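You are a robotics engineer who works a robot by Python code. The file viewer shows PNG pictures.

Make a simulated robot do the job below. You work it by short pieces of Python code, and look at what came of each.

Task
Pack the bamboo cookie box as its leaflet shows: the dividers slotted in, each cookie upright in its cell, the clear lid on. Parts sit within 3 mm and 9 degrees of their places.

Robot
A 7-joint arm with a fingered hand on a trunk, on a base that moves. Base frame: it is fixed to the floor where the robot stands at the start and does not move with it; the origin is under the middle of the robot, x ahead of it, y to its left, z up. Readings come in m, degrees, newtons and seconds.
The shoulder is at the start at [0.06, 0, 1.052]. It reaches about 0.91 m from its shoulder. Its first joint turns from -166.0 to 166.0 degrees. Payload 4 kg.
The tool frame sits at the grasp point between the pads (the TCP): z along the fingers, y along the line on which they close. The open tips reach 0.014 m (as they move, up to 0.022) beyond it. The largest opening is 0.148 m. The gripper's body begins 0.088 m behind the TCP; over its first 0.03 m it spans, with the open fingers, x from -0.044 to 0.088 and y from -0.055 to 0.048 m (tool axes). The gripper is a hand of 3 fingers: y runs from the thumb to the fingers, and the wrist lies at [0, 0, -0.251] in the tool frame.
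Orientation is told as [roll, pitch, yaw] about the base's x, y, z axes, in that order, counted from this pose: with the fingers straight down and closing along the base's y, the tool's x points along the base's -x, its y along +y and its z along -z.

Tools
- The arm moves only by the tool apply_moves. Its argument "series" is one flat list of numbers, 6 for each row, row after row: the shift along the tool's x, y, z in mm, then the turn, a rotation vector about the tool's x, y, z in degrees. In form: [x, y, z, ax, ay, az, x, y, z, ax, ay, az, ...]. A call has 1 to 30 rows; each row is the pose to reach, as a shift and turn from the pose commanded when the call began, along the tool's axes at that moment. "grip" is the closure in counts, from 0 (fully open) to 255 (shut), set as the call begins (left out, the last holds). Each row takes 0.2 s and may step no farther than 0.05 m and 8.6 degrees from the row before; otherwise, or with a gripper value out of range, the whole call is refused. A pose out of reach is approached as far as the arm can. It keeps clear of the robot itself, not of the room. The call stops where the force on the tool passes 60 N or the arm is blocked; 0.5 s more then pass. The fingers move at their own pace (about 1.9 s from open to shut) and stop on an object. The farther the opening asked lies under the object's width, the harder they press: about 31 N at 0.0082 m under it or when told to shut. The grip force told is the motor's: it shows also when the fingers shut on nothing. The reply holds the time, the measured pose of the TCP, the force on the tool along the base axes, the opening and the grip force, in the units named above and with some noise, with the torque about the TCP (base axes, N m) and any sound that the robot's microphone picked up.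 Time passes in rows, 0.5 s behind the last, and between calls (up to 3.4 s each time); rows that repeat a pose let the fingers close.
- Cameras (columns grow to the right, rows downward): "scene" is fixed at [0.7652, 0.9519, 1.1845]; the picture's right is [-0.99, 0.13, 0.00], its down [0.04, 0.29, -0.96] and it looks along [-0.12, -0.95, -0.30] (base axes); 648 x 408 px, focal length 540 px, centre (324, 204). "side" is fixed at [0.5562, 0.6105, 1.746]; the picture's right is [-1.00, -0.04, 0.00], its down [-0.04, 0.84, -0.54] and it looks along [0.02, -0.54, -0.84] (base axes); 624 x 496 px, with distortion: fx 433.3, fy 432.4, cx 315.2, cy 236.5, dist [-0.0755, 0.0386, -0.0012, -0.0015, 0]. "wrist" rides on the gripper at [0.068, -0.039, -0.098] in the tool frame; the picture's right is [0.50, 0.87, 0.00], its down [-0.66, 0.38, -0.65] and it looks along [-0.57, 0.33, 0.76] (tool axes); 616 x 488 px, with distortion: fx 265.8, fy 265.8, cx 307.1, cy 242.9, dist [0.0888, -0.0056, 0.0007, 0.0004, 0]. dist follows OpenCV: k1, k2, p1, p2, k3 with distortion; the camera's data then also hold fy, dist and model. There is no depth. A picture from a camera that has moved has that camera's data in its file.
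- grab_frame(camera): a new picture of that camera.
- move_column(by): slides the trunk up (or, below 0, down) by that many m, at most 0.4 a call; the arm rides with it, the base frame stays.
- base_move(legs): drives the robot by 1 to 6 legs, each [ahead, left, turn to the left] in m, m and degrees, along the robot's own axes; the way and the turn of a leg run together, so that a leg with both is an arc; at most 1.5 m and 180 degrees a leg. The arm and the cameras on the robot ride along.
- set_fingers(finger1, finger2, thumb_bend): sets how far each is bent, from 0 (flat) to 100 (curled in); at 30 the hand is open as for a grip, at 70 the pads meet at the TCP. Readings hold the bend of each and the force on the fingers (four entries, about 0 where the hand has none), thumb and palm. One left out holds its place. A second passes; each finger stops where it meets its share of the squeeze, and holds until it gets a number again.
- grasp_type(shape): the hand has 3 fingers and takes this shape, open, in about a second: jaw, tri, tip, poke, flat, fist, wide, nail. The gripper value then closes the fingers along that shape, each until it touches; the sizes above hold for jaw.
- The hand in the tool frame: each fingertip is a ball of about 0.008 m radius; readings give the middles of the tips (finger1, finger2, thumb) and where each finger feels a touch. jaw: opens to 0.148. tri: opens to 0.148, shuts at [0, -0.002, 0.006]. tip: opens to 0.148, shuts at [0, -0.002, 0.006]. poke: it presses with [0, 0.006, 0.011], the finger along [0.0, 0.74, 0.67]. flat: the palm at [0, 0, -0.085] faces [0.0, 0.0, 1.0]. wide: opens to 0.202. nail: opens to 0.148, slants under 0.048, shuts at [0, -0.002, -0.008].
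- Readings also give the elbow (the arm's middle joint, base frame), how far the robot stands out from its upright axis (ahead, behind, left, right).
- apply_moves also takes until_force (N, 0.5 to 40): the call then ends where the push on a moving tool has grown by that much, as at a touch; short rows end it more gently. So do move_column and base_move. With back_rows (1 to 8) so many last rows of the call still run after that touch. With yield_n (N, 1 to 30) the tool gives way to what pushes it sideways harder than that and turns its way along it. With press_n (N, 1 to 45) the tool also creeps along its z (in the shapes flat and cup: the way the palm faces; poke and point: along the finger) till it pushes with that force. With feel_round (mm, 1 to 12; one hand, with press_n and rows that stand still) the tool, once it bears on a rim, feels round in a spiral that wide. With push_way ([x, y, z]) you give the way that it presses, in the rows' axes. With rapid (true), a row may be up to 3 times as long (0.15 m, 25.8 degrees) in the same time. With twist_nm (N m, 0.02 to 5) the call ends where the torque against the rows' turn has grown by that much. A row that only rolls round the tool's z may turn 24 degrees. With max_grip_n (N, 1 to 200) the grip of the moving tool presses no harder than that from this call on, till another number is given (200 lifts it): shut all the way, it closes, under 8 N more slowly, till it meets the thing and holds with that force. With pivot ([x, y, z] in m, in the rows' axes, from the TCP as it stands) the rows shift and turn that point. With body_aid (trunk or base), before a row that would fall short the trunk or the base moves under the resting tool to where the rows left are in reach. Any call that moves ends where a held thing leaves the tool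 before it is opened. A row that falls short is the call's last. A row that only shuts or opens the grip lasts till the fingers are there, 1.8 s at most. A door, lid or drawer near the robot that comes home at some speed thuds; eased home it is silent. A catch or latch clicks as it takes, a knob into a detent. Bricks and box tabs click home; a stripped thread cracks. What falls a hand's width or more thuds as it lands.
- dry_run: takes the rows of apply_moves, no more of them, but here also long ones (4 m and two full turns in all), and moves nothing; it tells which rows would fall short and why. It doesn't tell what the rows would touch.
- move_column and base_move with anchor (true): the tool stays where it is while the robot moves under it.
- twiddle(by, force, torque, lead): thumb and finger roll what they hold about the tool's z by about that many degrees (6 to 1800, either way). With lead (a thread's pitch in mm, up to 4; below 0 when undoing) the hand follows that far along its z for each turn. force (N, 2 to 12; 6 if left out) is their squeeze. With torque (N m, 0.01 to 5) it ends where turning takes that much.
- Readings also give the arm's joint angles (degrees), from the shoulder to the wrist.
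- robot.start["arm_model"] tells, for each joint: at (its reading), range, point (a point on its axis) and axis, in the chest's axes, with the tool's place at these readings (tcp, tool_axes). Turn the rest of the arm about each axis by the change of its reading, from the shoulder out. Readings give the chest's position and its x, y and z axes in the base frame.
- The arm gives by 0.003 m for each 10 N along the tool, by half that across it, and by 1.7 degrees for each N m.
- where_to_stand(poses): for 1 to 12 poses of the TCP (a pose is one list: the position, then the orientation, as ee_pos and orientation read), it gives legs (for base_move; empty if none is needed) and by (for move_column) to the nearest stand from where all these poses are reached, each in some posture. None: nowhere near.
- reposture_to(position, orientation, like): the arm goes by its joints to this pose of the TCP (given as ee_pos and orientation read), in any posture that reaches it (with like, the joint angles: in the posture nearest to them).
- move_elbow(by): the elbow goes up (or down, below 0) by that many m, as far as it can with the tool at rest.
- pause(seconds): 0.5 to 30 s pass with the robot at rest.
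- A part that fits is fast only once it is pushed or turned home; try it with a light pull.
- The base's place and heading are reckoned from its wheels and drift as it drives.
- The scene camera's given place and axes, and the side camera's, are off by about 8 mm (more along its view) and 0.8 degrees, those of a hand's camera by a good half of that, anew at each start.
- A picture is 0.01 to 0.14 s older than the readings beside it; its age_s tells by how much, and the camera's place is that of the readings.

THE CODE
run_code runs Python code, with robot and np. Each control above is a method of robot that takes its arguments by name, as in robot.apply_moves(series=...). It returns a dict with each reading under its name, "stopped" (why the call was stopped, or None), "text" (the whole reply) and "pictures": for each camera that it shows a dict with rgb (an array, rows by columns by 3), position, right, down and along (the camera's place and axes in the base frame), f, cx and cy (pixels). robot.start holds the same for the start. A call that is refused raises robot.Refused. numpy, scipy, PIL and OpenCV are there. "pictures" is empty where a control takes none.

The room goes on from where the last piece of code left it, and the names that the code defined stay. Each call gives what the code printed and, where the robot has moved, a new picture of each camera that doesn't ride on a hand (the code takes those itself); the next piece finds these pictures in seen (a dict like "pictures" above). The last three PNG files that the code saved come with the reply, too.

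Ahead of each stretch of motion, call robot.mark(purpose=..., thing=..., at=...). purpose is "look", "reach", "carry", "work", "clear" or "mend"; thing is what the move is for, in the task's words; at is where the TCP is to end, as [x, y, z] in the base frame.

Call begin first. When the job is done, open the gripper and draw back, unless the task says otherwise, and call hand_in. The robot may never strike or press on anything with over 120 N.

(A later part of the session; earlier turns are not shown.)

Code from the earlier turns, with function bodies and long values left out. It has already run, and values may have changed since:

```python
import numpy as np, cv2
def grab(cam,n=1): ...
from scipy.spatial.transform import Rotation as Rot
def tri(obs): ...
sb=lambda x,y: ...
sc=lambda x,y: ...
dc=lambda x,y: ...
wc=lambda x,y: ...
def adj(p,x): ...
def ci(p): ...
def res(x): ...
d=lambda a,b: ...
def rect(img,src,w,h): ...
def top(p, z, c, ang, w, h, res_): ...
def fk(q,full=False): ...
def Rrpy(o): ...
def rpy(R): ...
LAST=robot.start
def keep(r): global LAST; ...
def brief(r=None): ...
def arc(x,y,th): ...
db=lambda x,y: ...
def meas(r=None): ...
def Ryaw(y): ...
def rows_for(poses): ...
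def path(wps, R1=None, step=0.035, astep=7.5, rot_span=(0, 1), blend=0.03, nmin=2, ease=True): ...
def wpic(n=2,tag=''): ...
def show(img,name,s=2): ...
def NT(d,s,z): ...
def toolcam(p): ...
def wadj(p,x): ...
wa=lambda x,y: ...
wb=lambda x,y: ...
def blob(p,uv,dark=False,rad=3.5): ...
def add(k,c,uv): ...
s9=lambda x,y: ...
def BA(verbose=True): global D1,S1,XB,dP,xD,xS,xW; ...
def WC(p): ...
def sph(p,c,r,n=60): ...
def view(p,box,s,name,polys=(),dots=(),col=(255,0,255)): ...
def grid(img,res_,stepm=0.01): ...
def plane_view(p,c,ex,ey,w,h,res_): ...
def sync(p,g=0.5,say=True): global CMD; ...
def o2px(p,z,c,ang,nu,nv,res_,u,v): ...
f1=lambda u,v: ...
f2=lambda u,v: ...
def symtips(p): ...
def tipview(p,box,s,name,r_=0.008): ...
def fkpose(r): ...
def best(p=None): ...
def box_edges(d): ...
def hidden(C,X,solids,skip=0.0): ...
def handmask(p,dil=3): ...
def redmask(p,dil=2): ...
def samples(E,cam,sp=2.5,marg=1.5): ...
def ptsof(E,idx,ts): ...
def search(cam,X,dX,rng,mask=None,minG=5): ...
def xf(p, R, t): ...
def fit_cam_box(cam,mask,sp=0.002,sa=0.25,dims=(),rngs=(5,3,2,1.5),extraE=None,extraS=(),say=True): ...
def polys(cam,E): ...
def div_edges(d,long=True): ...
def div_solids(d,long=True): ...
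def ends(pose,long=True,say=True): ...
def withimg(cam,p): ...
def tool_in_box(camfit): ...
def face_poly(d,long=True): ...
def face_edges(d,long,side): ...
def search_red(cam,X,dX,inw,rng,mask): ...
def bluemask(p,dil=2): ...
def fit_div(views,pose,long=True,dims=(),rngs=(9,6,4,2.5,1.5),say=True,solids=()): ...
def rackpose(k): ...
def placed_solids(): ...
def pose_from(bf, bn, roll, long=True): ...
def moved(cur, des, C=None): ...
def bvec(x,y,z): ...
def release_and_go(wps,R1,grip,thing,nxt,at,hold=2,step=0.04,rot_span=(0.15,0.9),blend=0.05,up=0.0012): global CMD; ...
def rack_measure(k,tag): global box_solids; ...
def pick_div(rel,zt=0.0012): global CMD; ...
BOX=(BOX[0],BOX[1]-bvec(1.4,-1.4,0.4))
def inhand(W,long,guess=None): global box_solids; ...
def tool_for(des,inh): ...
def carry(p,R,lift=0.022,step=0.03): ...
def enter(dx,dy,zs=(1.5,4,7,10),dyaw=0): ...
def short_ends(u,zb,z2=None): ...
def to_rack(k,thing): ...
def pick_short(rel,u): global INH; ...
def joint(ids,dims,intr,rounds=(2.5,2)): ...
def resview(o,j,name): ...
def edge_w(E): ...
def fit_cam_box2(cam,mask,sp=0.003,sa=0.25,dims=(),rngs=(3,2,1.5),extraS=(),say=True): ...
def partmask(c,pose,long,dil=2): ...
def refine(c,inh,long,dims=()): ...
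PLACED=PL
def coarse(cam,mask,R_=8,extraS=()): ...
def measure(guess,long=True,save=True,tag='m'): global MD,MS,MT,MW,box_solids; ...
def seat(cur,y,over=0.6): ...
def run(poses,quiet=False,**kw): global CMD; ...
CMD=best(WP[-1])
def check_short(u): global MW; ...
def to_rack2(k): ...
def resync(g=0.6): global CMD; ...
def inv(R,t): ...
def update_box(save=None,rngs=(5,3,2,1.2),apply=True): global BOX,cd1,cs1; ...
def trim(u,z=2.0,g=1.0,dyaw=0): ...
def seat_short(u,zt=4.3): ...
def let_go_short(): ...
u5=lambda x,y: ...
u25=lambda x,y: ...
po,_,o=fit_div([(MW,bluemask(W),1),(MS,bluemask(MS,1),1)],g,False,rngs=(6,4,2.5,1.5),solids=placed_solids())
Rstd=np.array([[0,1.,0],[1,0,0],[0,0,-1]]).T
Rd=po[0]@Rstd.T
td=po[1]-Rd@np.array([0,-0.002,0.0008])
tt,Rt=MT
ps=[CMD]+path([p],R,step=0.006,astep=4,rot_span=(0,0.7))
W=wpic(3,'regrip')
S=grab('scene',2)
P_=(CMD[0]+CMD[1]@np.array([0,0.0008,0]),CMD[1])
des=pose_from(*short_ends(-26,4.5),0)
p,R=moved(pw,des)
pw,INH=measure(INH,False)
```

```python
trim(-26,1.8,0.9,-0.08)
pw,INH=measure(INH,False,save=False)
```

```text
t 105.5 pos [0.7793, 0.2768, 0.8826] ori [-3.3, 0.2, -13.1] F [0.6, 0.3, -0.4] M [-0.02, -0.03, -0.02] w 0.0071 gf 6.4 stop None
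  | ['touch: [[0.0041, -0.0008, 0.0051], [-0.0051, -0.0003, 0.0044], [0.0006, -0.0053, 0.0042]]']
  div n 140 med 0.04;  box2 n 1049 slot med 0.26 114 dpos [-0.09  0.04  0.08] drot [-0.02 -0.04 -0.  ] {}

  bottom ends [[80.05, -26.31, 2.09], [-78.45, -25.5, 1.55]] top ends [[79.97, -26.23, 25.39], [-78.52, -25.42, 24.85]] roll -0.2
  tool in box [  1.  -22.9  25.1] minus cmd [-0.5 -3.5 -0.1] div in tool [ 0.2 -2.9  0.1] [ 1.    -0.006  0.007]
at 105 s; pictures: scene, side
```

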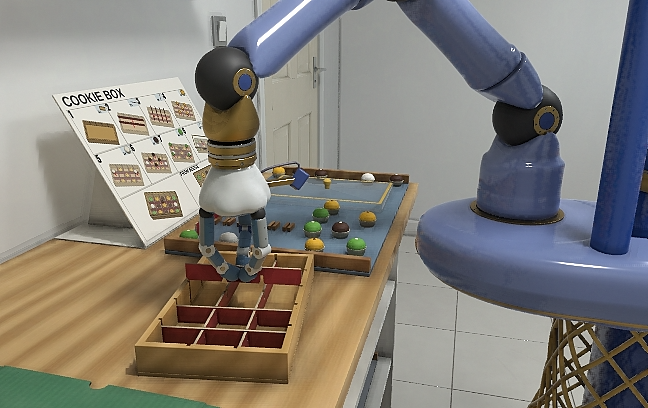

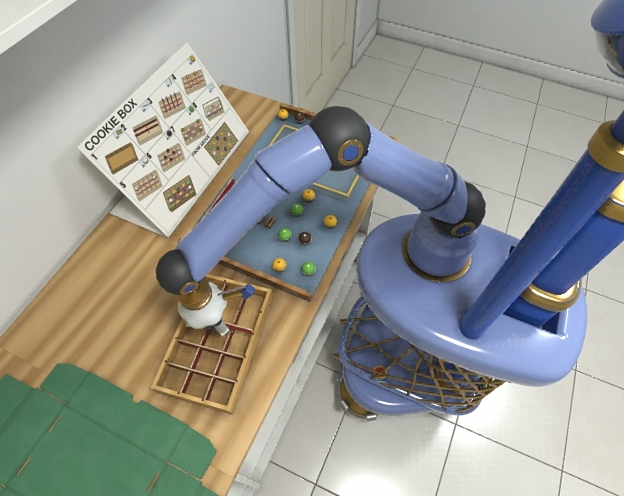

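```python
P0=CMD[0].copy();Rc=Rot.from_euler('z',0.15,degrees=True).as_matrix()@CMD[1]
robot.mark(purpose='work',thing='short divider',at=(P0+bvec(0,0,-29)).tolist())
run([(P0+bvec(-0.55,y,-z),Rc) for y,z in[(-0.05,0.6),(-0.1,2),(-0.1,3.5),(-0.1,5.3),(-0.1,7.5)]],until_force=4)
pw,INH=measure(INH,False)
```

```text
t 107.0 pos [0.7786, 0.2772, 0.8743] ori [-3.3, 0.2, -13.1] F [-0.1, -0.1, 0.1] M [-0.04, -0.01, 0.01] w 0.0077 gf 7.1 stop None
  | ['touch: [[0.0052, -0.0018, 0.0048], [-0.005, -0.001, 0.0043], [0.0006, -0.0047, 0.004]]']
  div n 117 med 0.03;  box2 n 1074 slot med 0.24 99 dpos [ 0.04 -0.04  0.16] drot [-0.01  0.02  0.  ] {}

  bottom ends [[79.13, -26.42, -6.16], [-79.36, -26.21, -4.54]] top ends [[79.37, -26.26, 17.14], [-79.12, -26.05, 18.76]] roll -0.39
  tool in box [  0.3 -23.3  17.4] minus cmd [-0.6 -3.8 -0.3] div in tool [ 0.2 -2.9 -0.4] [ 1.    -0.01  -0.006]
at 107 s; pictures: scene, side, a.png, b.png
```

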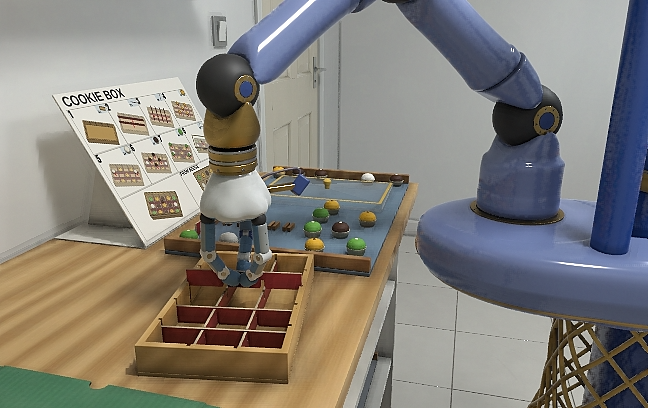

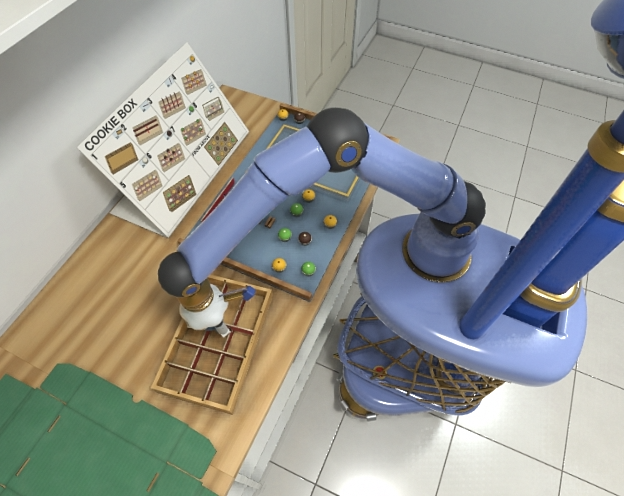

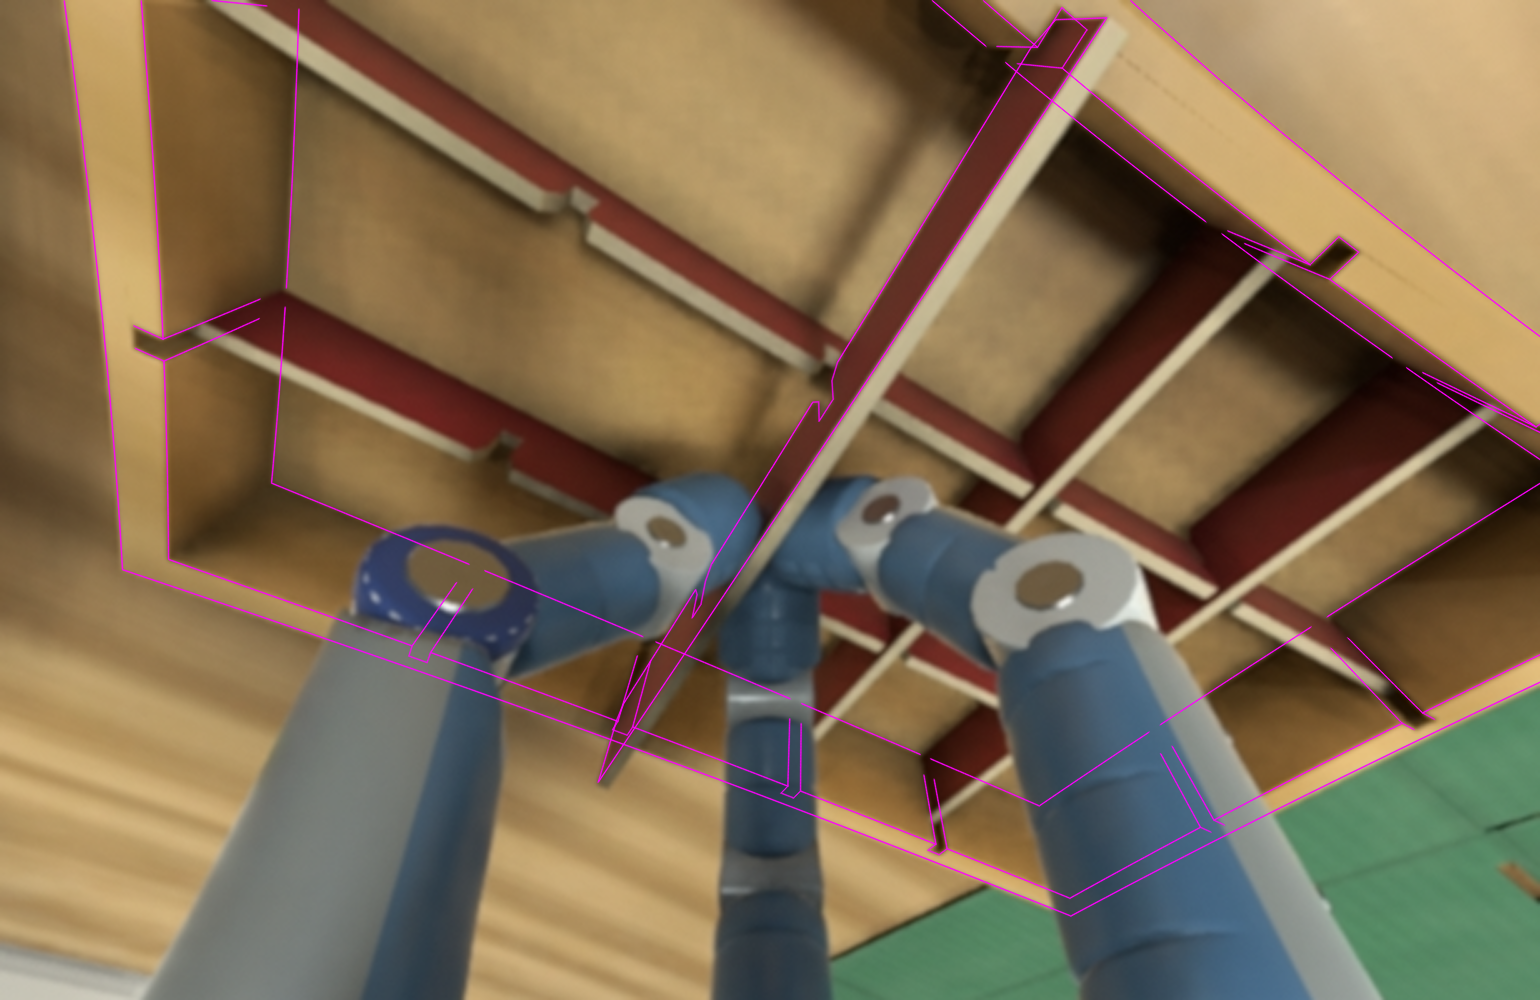

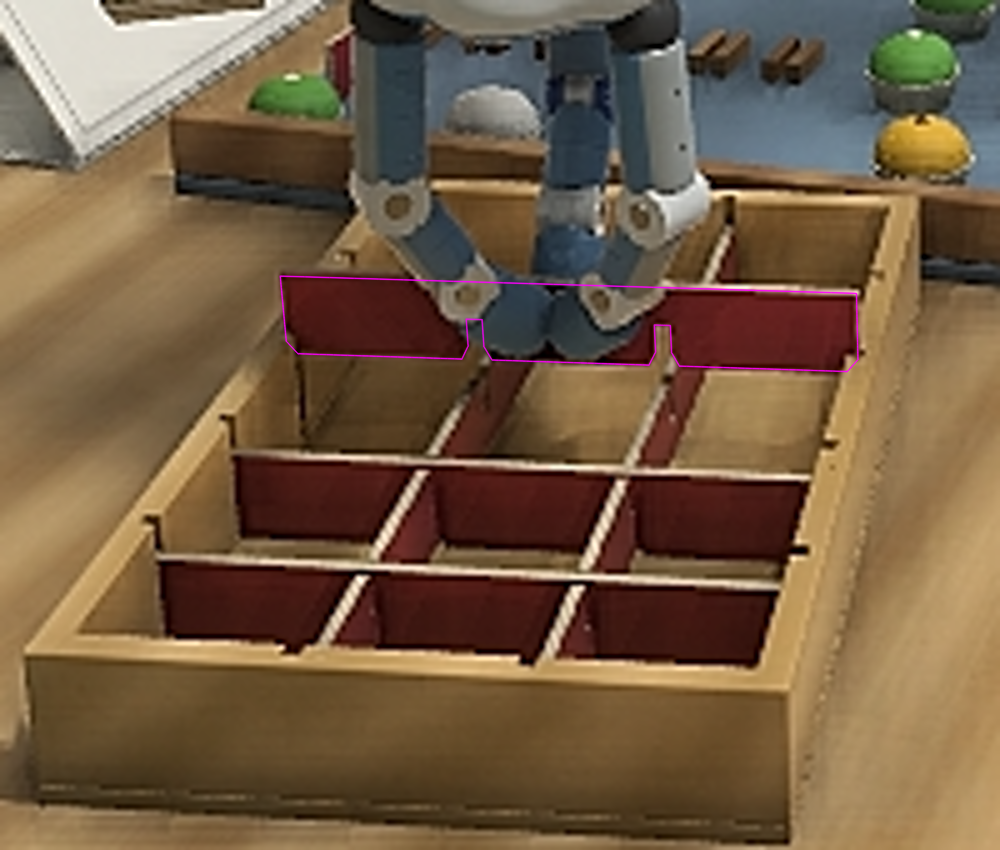

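```python
robot.mark(purpose='work',thing='short divider',at=(CMD[0]+[0,0,-0.0212]).tolist())
ok=seat_short(-26,3.9); print(ok, LAST['fingertips'], LAST['finger forces'])
if ok:
    P0,Rc=CMD
    robot.mark(purpose='clear',thing='short divider',at=(P0+[0,0,0.033]).tolist())
    run([(P0+[0,0,z],Rc) for z in(0.0002,0.0005,0.001)],grip=223)
    print(LAST['fingertips'],LAST['finger forces'])
W=wpic(3,'rel'); view(W,(100,0,560,360),3,'a.png')
S=grab('scene',2); view(S,(130,235,330,385),7,'b.png')
```

```text
t 108.7 pos [0.7783, 0.2782, 0.8536] ori [-3.4, -0.3, -12.6] F [0.3, 0.2, 1.0] M [0.02, -0.02, 0.05] w 0.007 gf 5.7 stop None
  | ['touch: [[0.0043, -0.0009, 0.005], [-0.005, -0.001, 0.0051], [-0.0005, -0.0059, 0.0046]]']
True [[0.007, 0.0028, 0.0041], [-0.007, 0.0037, 0.0044], [0.0, -0.0111, 0.0048]] [5.3, 4.9, 0.0, 0.0, 7.3, 0.0]
t 110.6 pos [0.7764, 0.2774, 0.8537] ori [-3.4, -0.4, -12.5] F [-2.0, -0.4, 0.8] M [0.01, -0.03, 0.03] w 0.019 gf 0.1 stop None
  | ['touch: [-, [-0.0238, 0.0116, 0.0058], -]']
[[0.0137, 0.0079, 0.0064], [-0.0135, 0.0087, 0.0055], [-0.0006, -0.0173, 0.0065]] [0.0, 2.4, 0.0, 0.0, 0.1, 0.0]
at 111 s; pictures: scene, side, a.png, b.png
```

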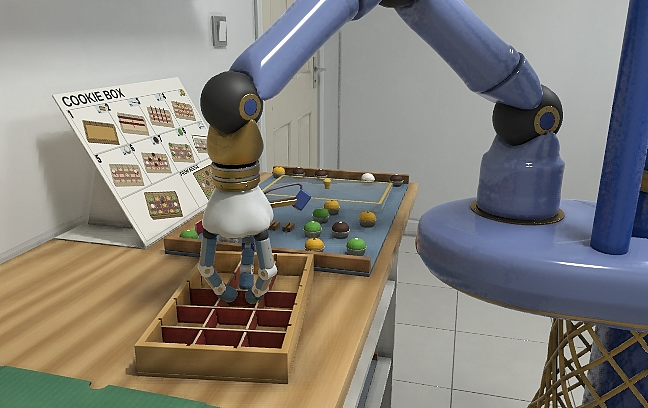

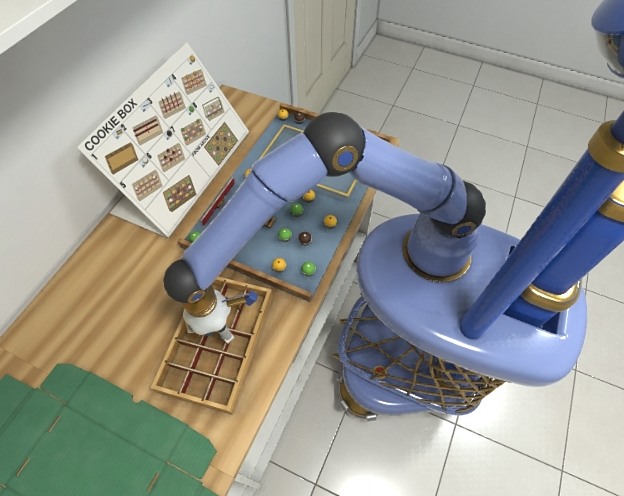

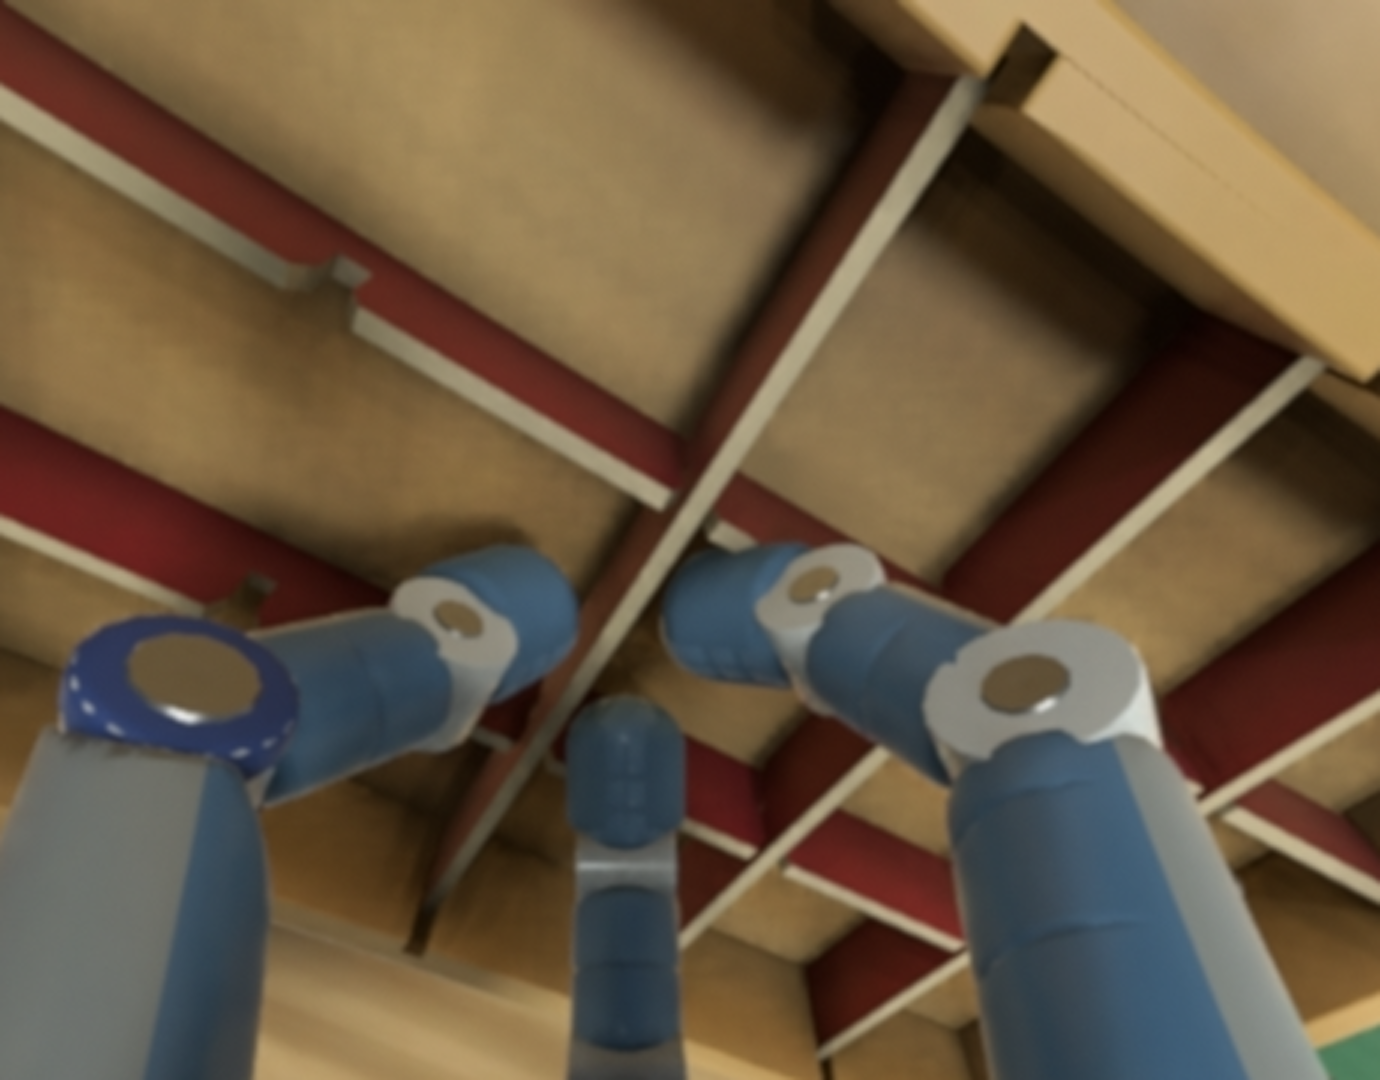

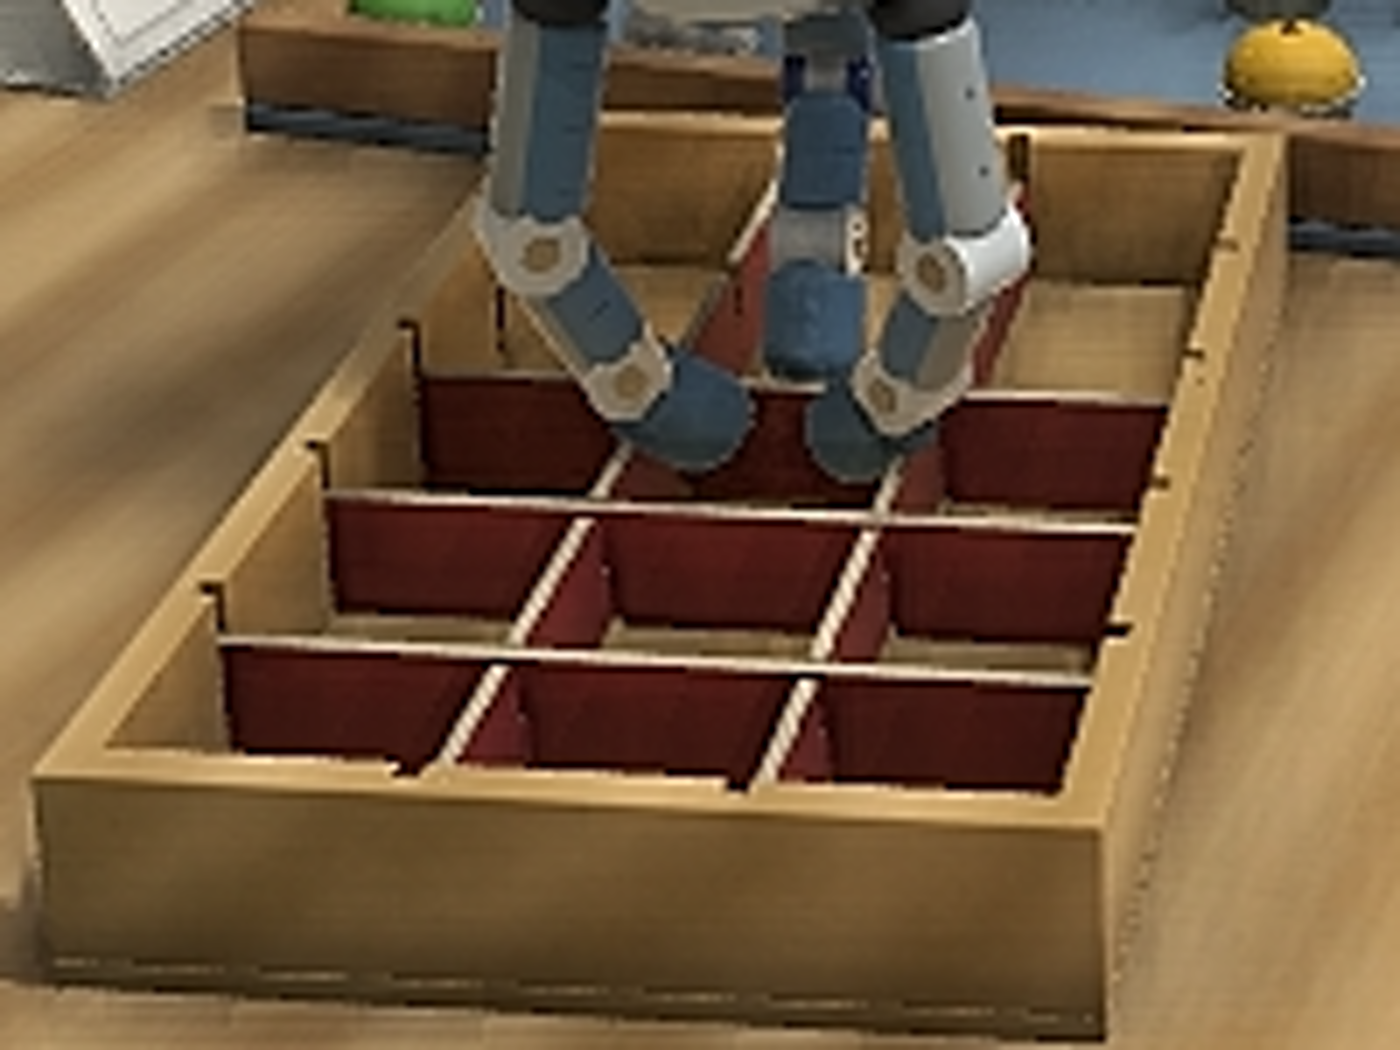

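```python
P0,Rc=CMD
run([(P0+[0,0,z],Rc) for z in(0.003,0.009,0.018,0.027,0.032)])
update_box(); nom=check_short(-26)
```

```text
t 112.0 pos [0.7786, 0.277, 0.887] ori [-3.5, -0.2, -12.6] F [-0.6, 0.5, 0.7] M [-0.03, 0.0, 0.01] w 0.0191 gf 0.0 stop None
  box moved [1.38 0.13] 0.1 med 0.1 695
  box2 n 1060 slot med 0.27 105 dpos [-0.02 -0.01  0.08] drot [-0.01 -0.03  0.  ] {}
  tool in box [ -0.9 -22.9  29. ] minus cmd [-0.3 -3.4 -0.5]
at 112 s; pictures: scene, side, a.png, b.png
```

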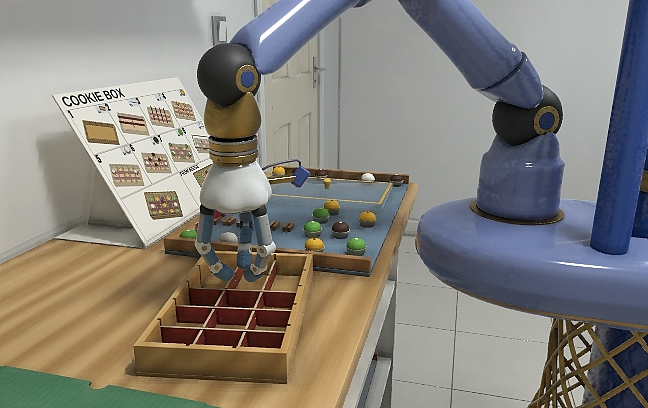

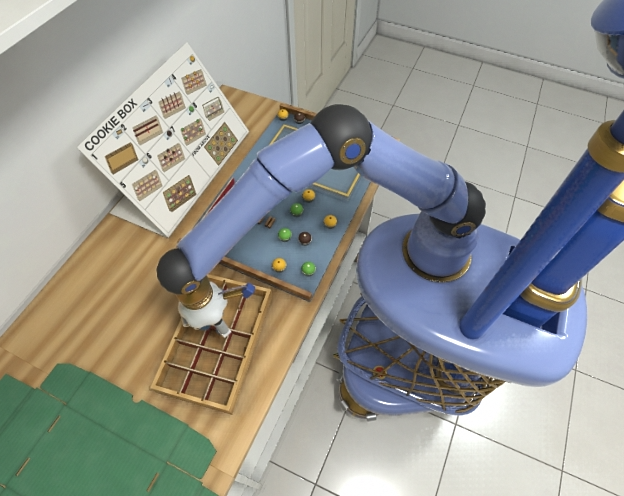

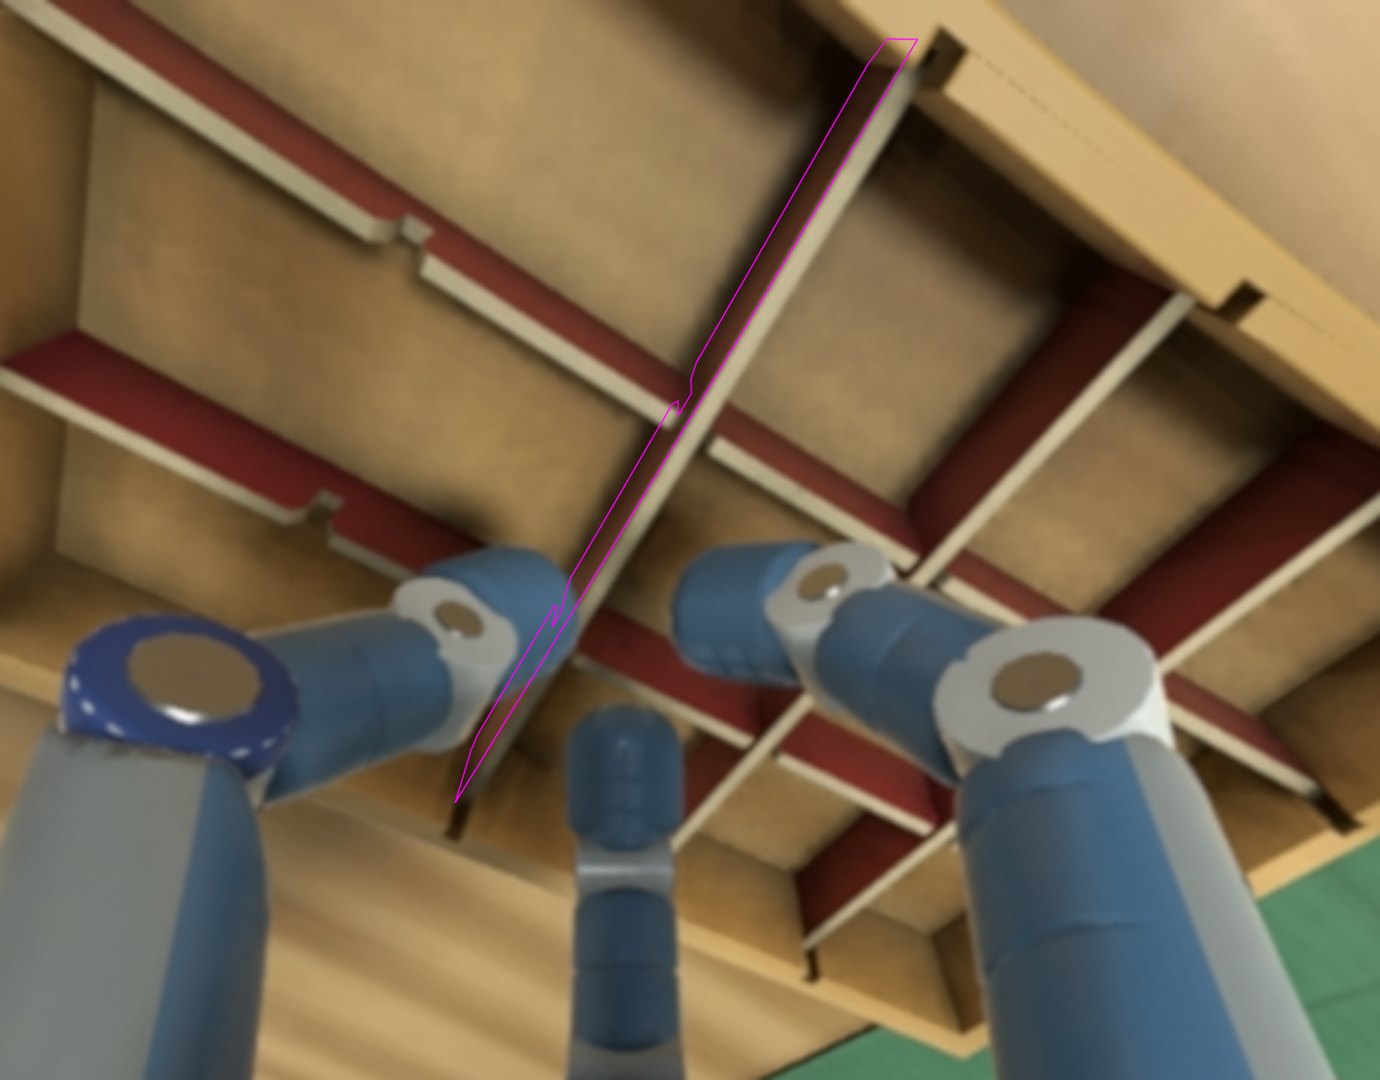

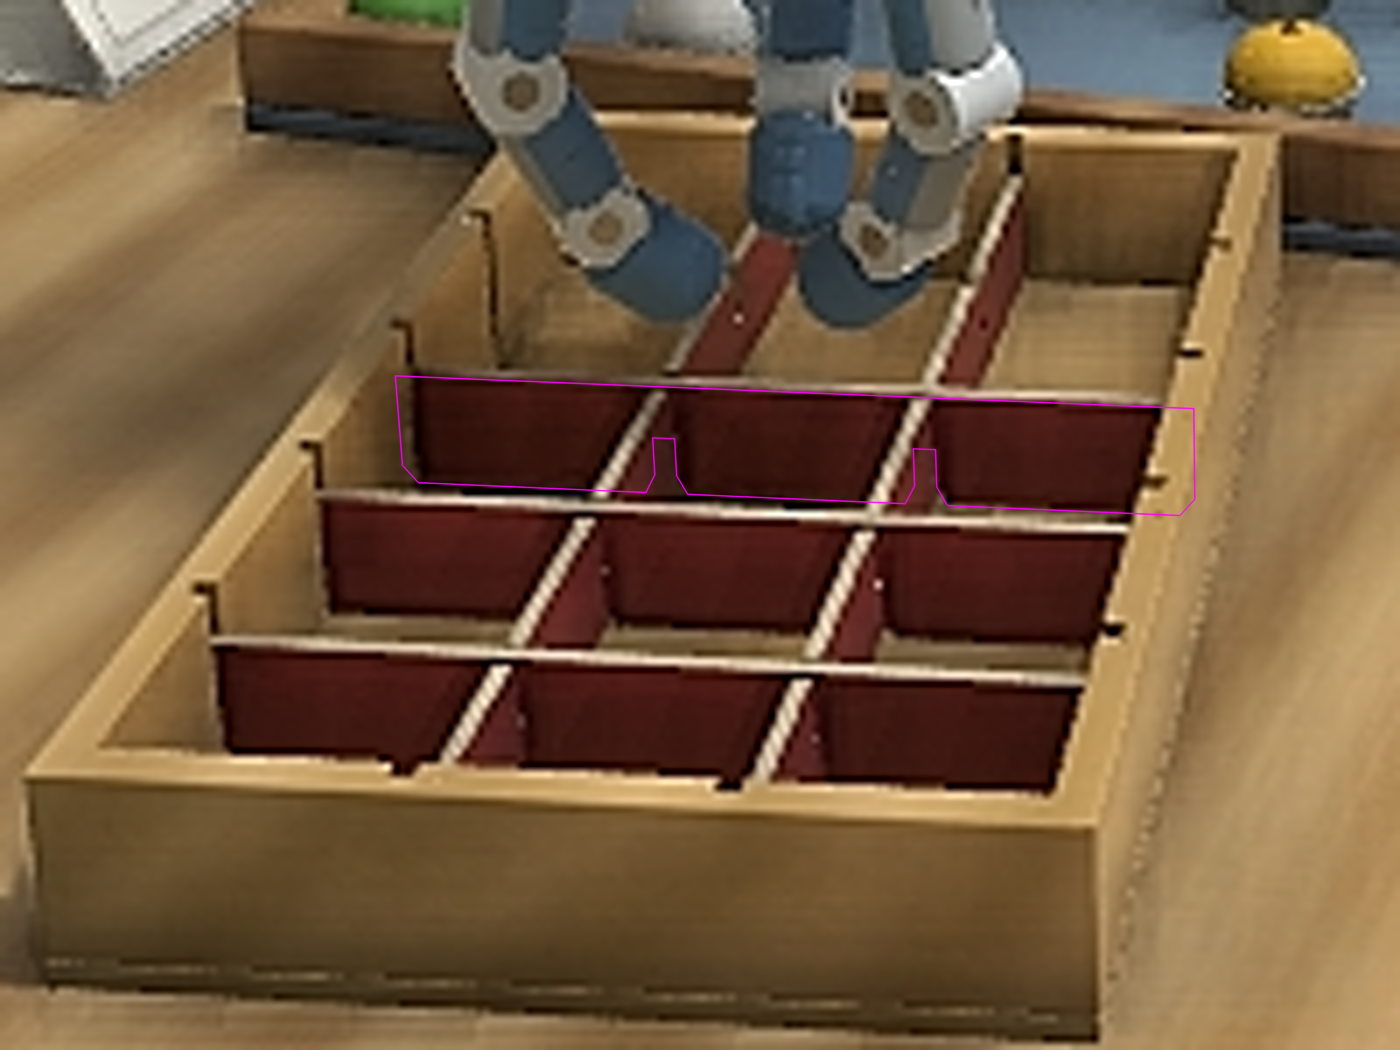

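```python
PLACED.append((nom,False))
po,rel=to_rack2('S4')
S=grab('scene',2); view(S,(130,180,330,330),6,'b.png')
```

```text
t 116.1 pos [0.8392, -0.0779, 0.8742] ori [0.0, 0.0, -112.2] F [0.7, 0.5, -0.1] M [0.01, 0.01, 0.05] w 0.0238 gf 0.1 stop None
  cam tool [ 0.8399 -0.0769  0.8739] [ 6.000e-02  2.000e-02 -1.121e+02] minus cmd [ 0.3 -0.6 -1.9] [-0.   -0.07 -0.1 ]
  div n 265 med 0.05;
 S4 [ 0.8375 -0.0786  0.8496] in tool [-2.5 -1.6 24.3] yaw in tool 0.3 fk [ 0.84   -0.0773  0.8754]
at 116 s; pictures: scene, side, a.png, b.png
```

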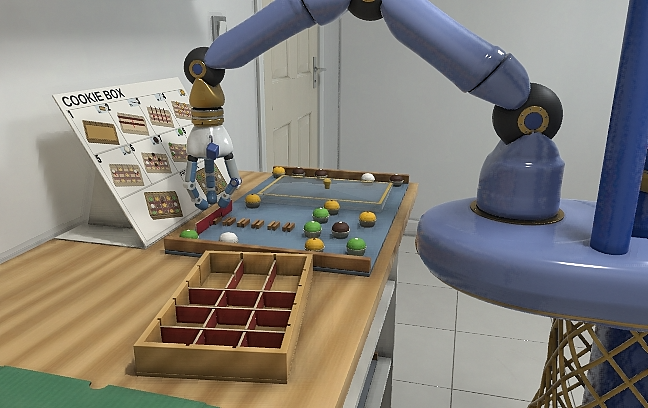

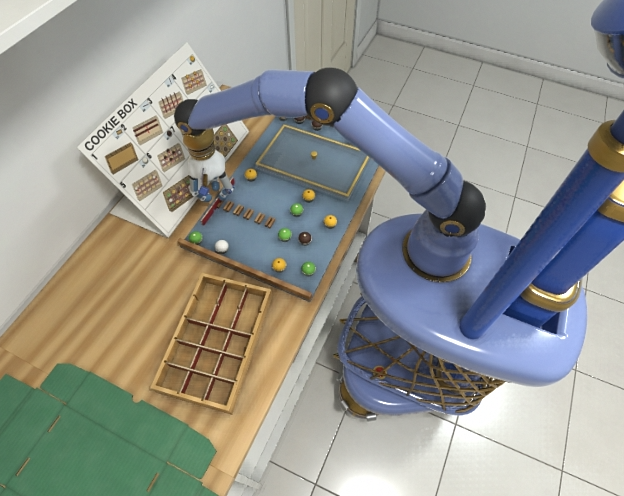

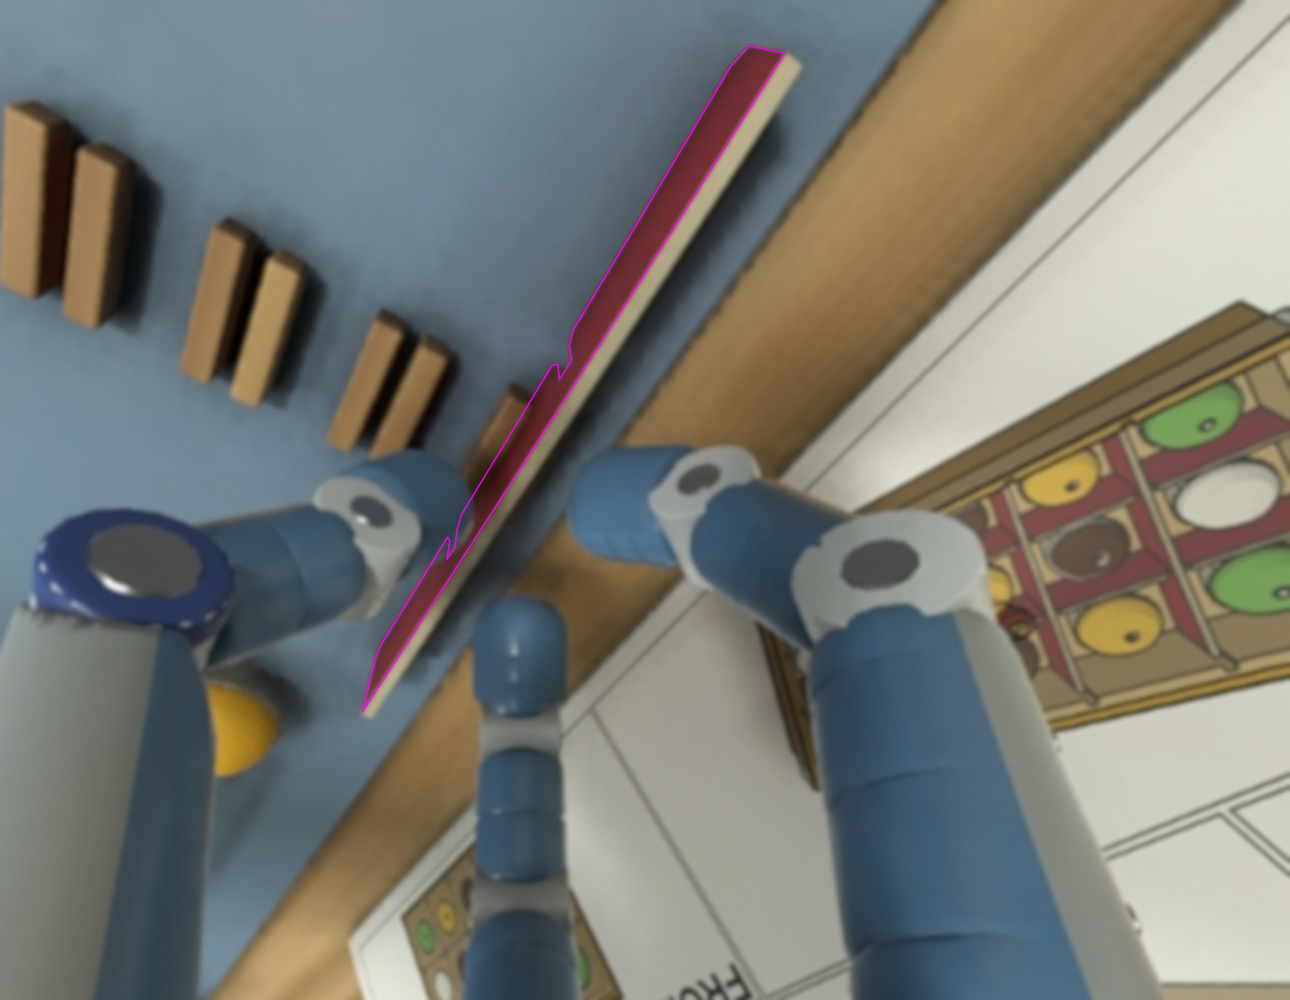

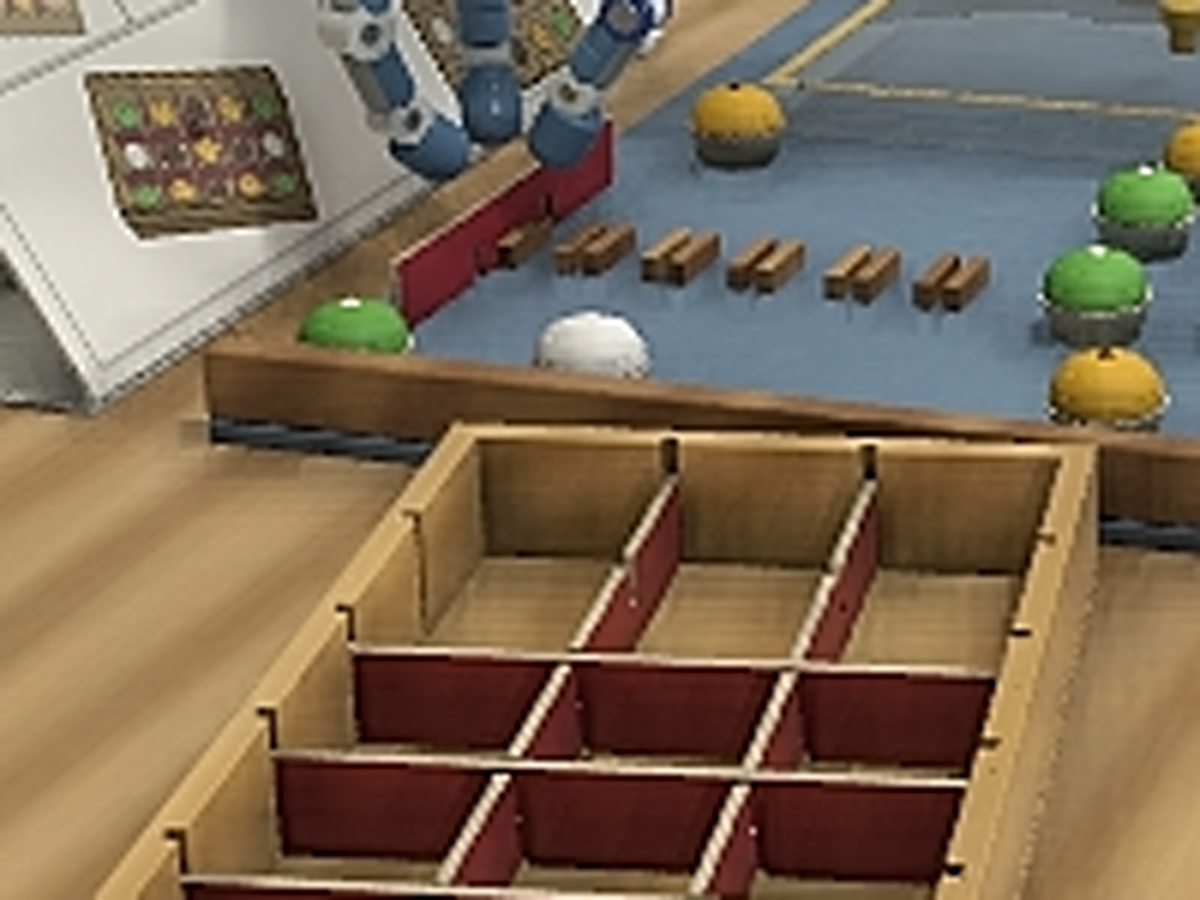

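```python
resync(0.4)
p,R=pick_short(rel+[0,0.0004,0],-78)
print(INH)
```

```text
t 116.9 pos [0.8398, -0.0796, 0.8518] ori [0.0, 0.0, -112.2] F [0.2, 0.3, -0.4] M [-0.01, -0.01, -0.01] w 0.0238 gf 0.0 stop None
t 118.3 pos [0.8395, -0.0793, 0.852] ori [0.0, 0.0, -112.2] F [-1.4, 0.7, 0.5] M [-0.01, 0.03, 0.01] w 0.0089 gf 7.6 stop None
  | ['mean force: [-0.14, -0.35, 0.17]', 'touch: [[0.0039, 0.0012, 0.0034], [-0.003, 0.0005, 0.0037], [-0.0001, -0.0049, 0.0051]]']
[[0.0056, 0.0039, 0.0038], [-0.0078, 0.0036, 0.0042], [0.0001, -0.0102, 0.0048]] [4.6, 4.5, 0.1, 0.0, 6.5, 0.1]
t 119.6 pos [0.8405, -0.0801, 0.8979] ori [0.1, 0.0, -112.2] F [0.1, -1.0, 0.0] M [0.0, -0.01, 0.0] w 0.0083 gf 7.0 stop None
  | ['touch: [[0.0032, 0.0011, 0.0042], [-0.0037, 0.0005, 0.0041], [0.0004, -0.0051, 0.0048]]']
[[0.0056, 0.0039, 0.0038], [-0.0078, 0.0036, 0.0042], [0.0001, -0.0102, 0.0048]] [5.0, 4.8, 0.0, 0.0, 6.4, 0.1]
  div n 303 med 0.06;
 in hand [-1.  -2.1  1. ] long axis [1.    0.007 0.005] up [ 0.005 -0.014 -1.   ]
[0.76523772 0.22297591 0.88810191] [ -0.78268039   0.29454563 -11.77894383]
(array([[-0.00724488,  0.99996054,  0.00514077],
       [ 0.99987995,  0.00731452, -0.01365974],
       [-0.01369681,  0.00504119, -0.99989349]]), array([-0.00095861, -0.00209349,  0.00103174]))
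at 120 s; pictures: scene, side, c.png
```

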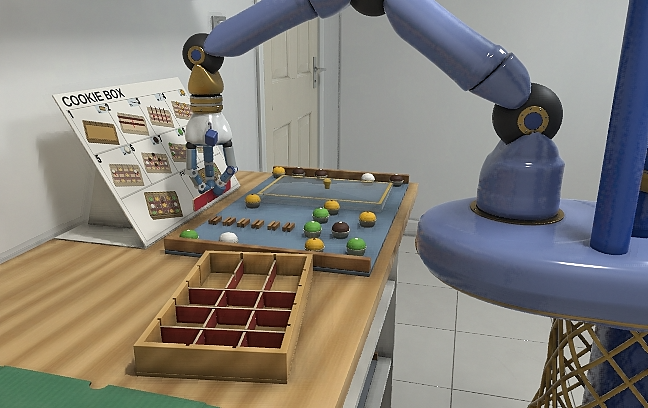

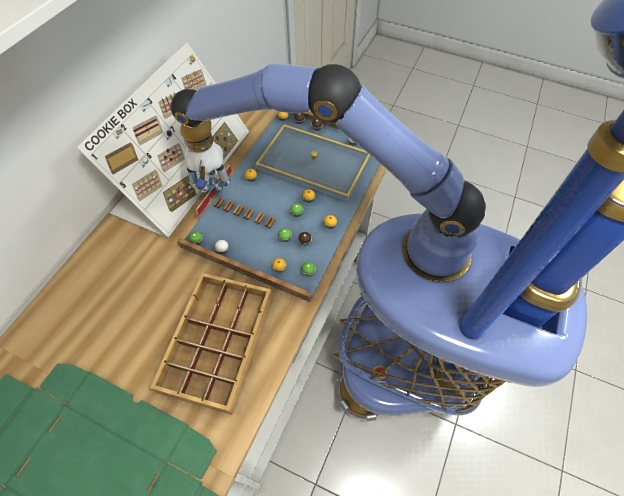

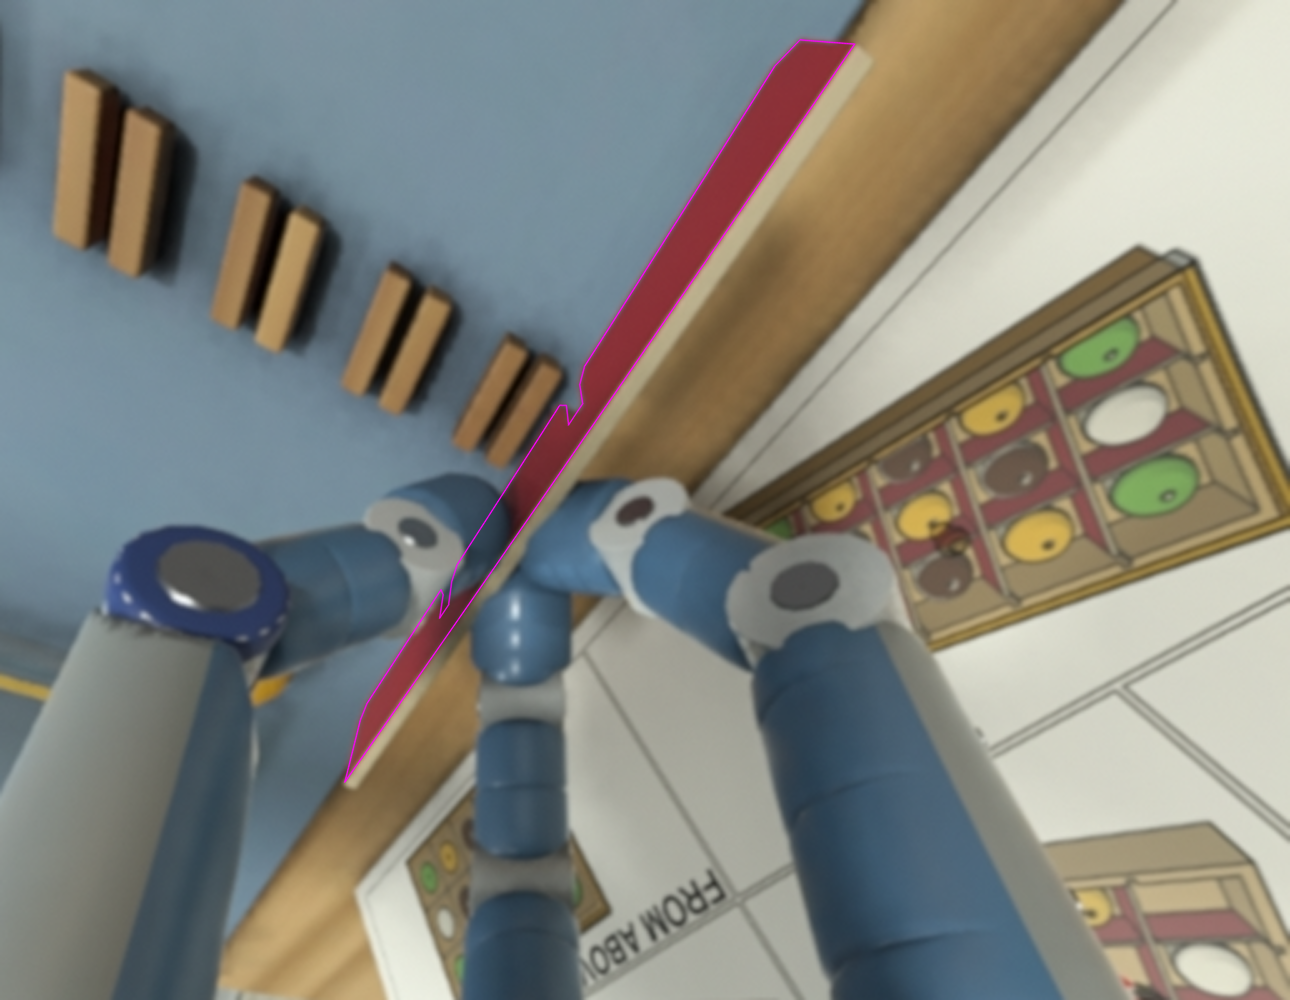

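```python
carry(p+bvec(0.5,3.3,-0.5),R,0.018,step=0.035)
pw,INH=measure(INH,False)
```

```text
t 124.4 pos [0.7674, 0.2266, 0.8877] ori [-1.0, 0.5, -12.1] F [0.1, 0.1, -0.1] M [-0.02, 0.0, 0.01] w 0.0076 gf 4.4 stop None
  | ['touch: [[0.0038, -0.0005, 0.0054], [-0.004, -0.0001, 0.0035], [0.0002, -0.0054, 0.0058]]']
  div n 157 med 0.04;  box2 n 953 slot med 0.28 132 dpos [-0.23 -0.31 -0.4 ] drot [ 0.11 -0.1  -0.01] {}

  bottom ends [[78.42, -77.28, 5.34], [-80.08, -76.87, 5.11]] top ends [[78.38, -77.87, 28.63], [-80.12, -77.46, 28.4]] roll 1.44
  tool in box [ -1.9 -75.1  29.9] minus cmd [-1.4 -2.5 -0.4] div in tool [-1.  -2.6  1.5] [1.    0.006 0.008]
at 124 s; pictures: scene, side, a.png, b.png
```

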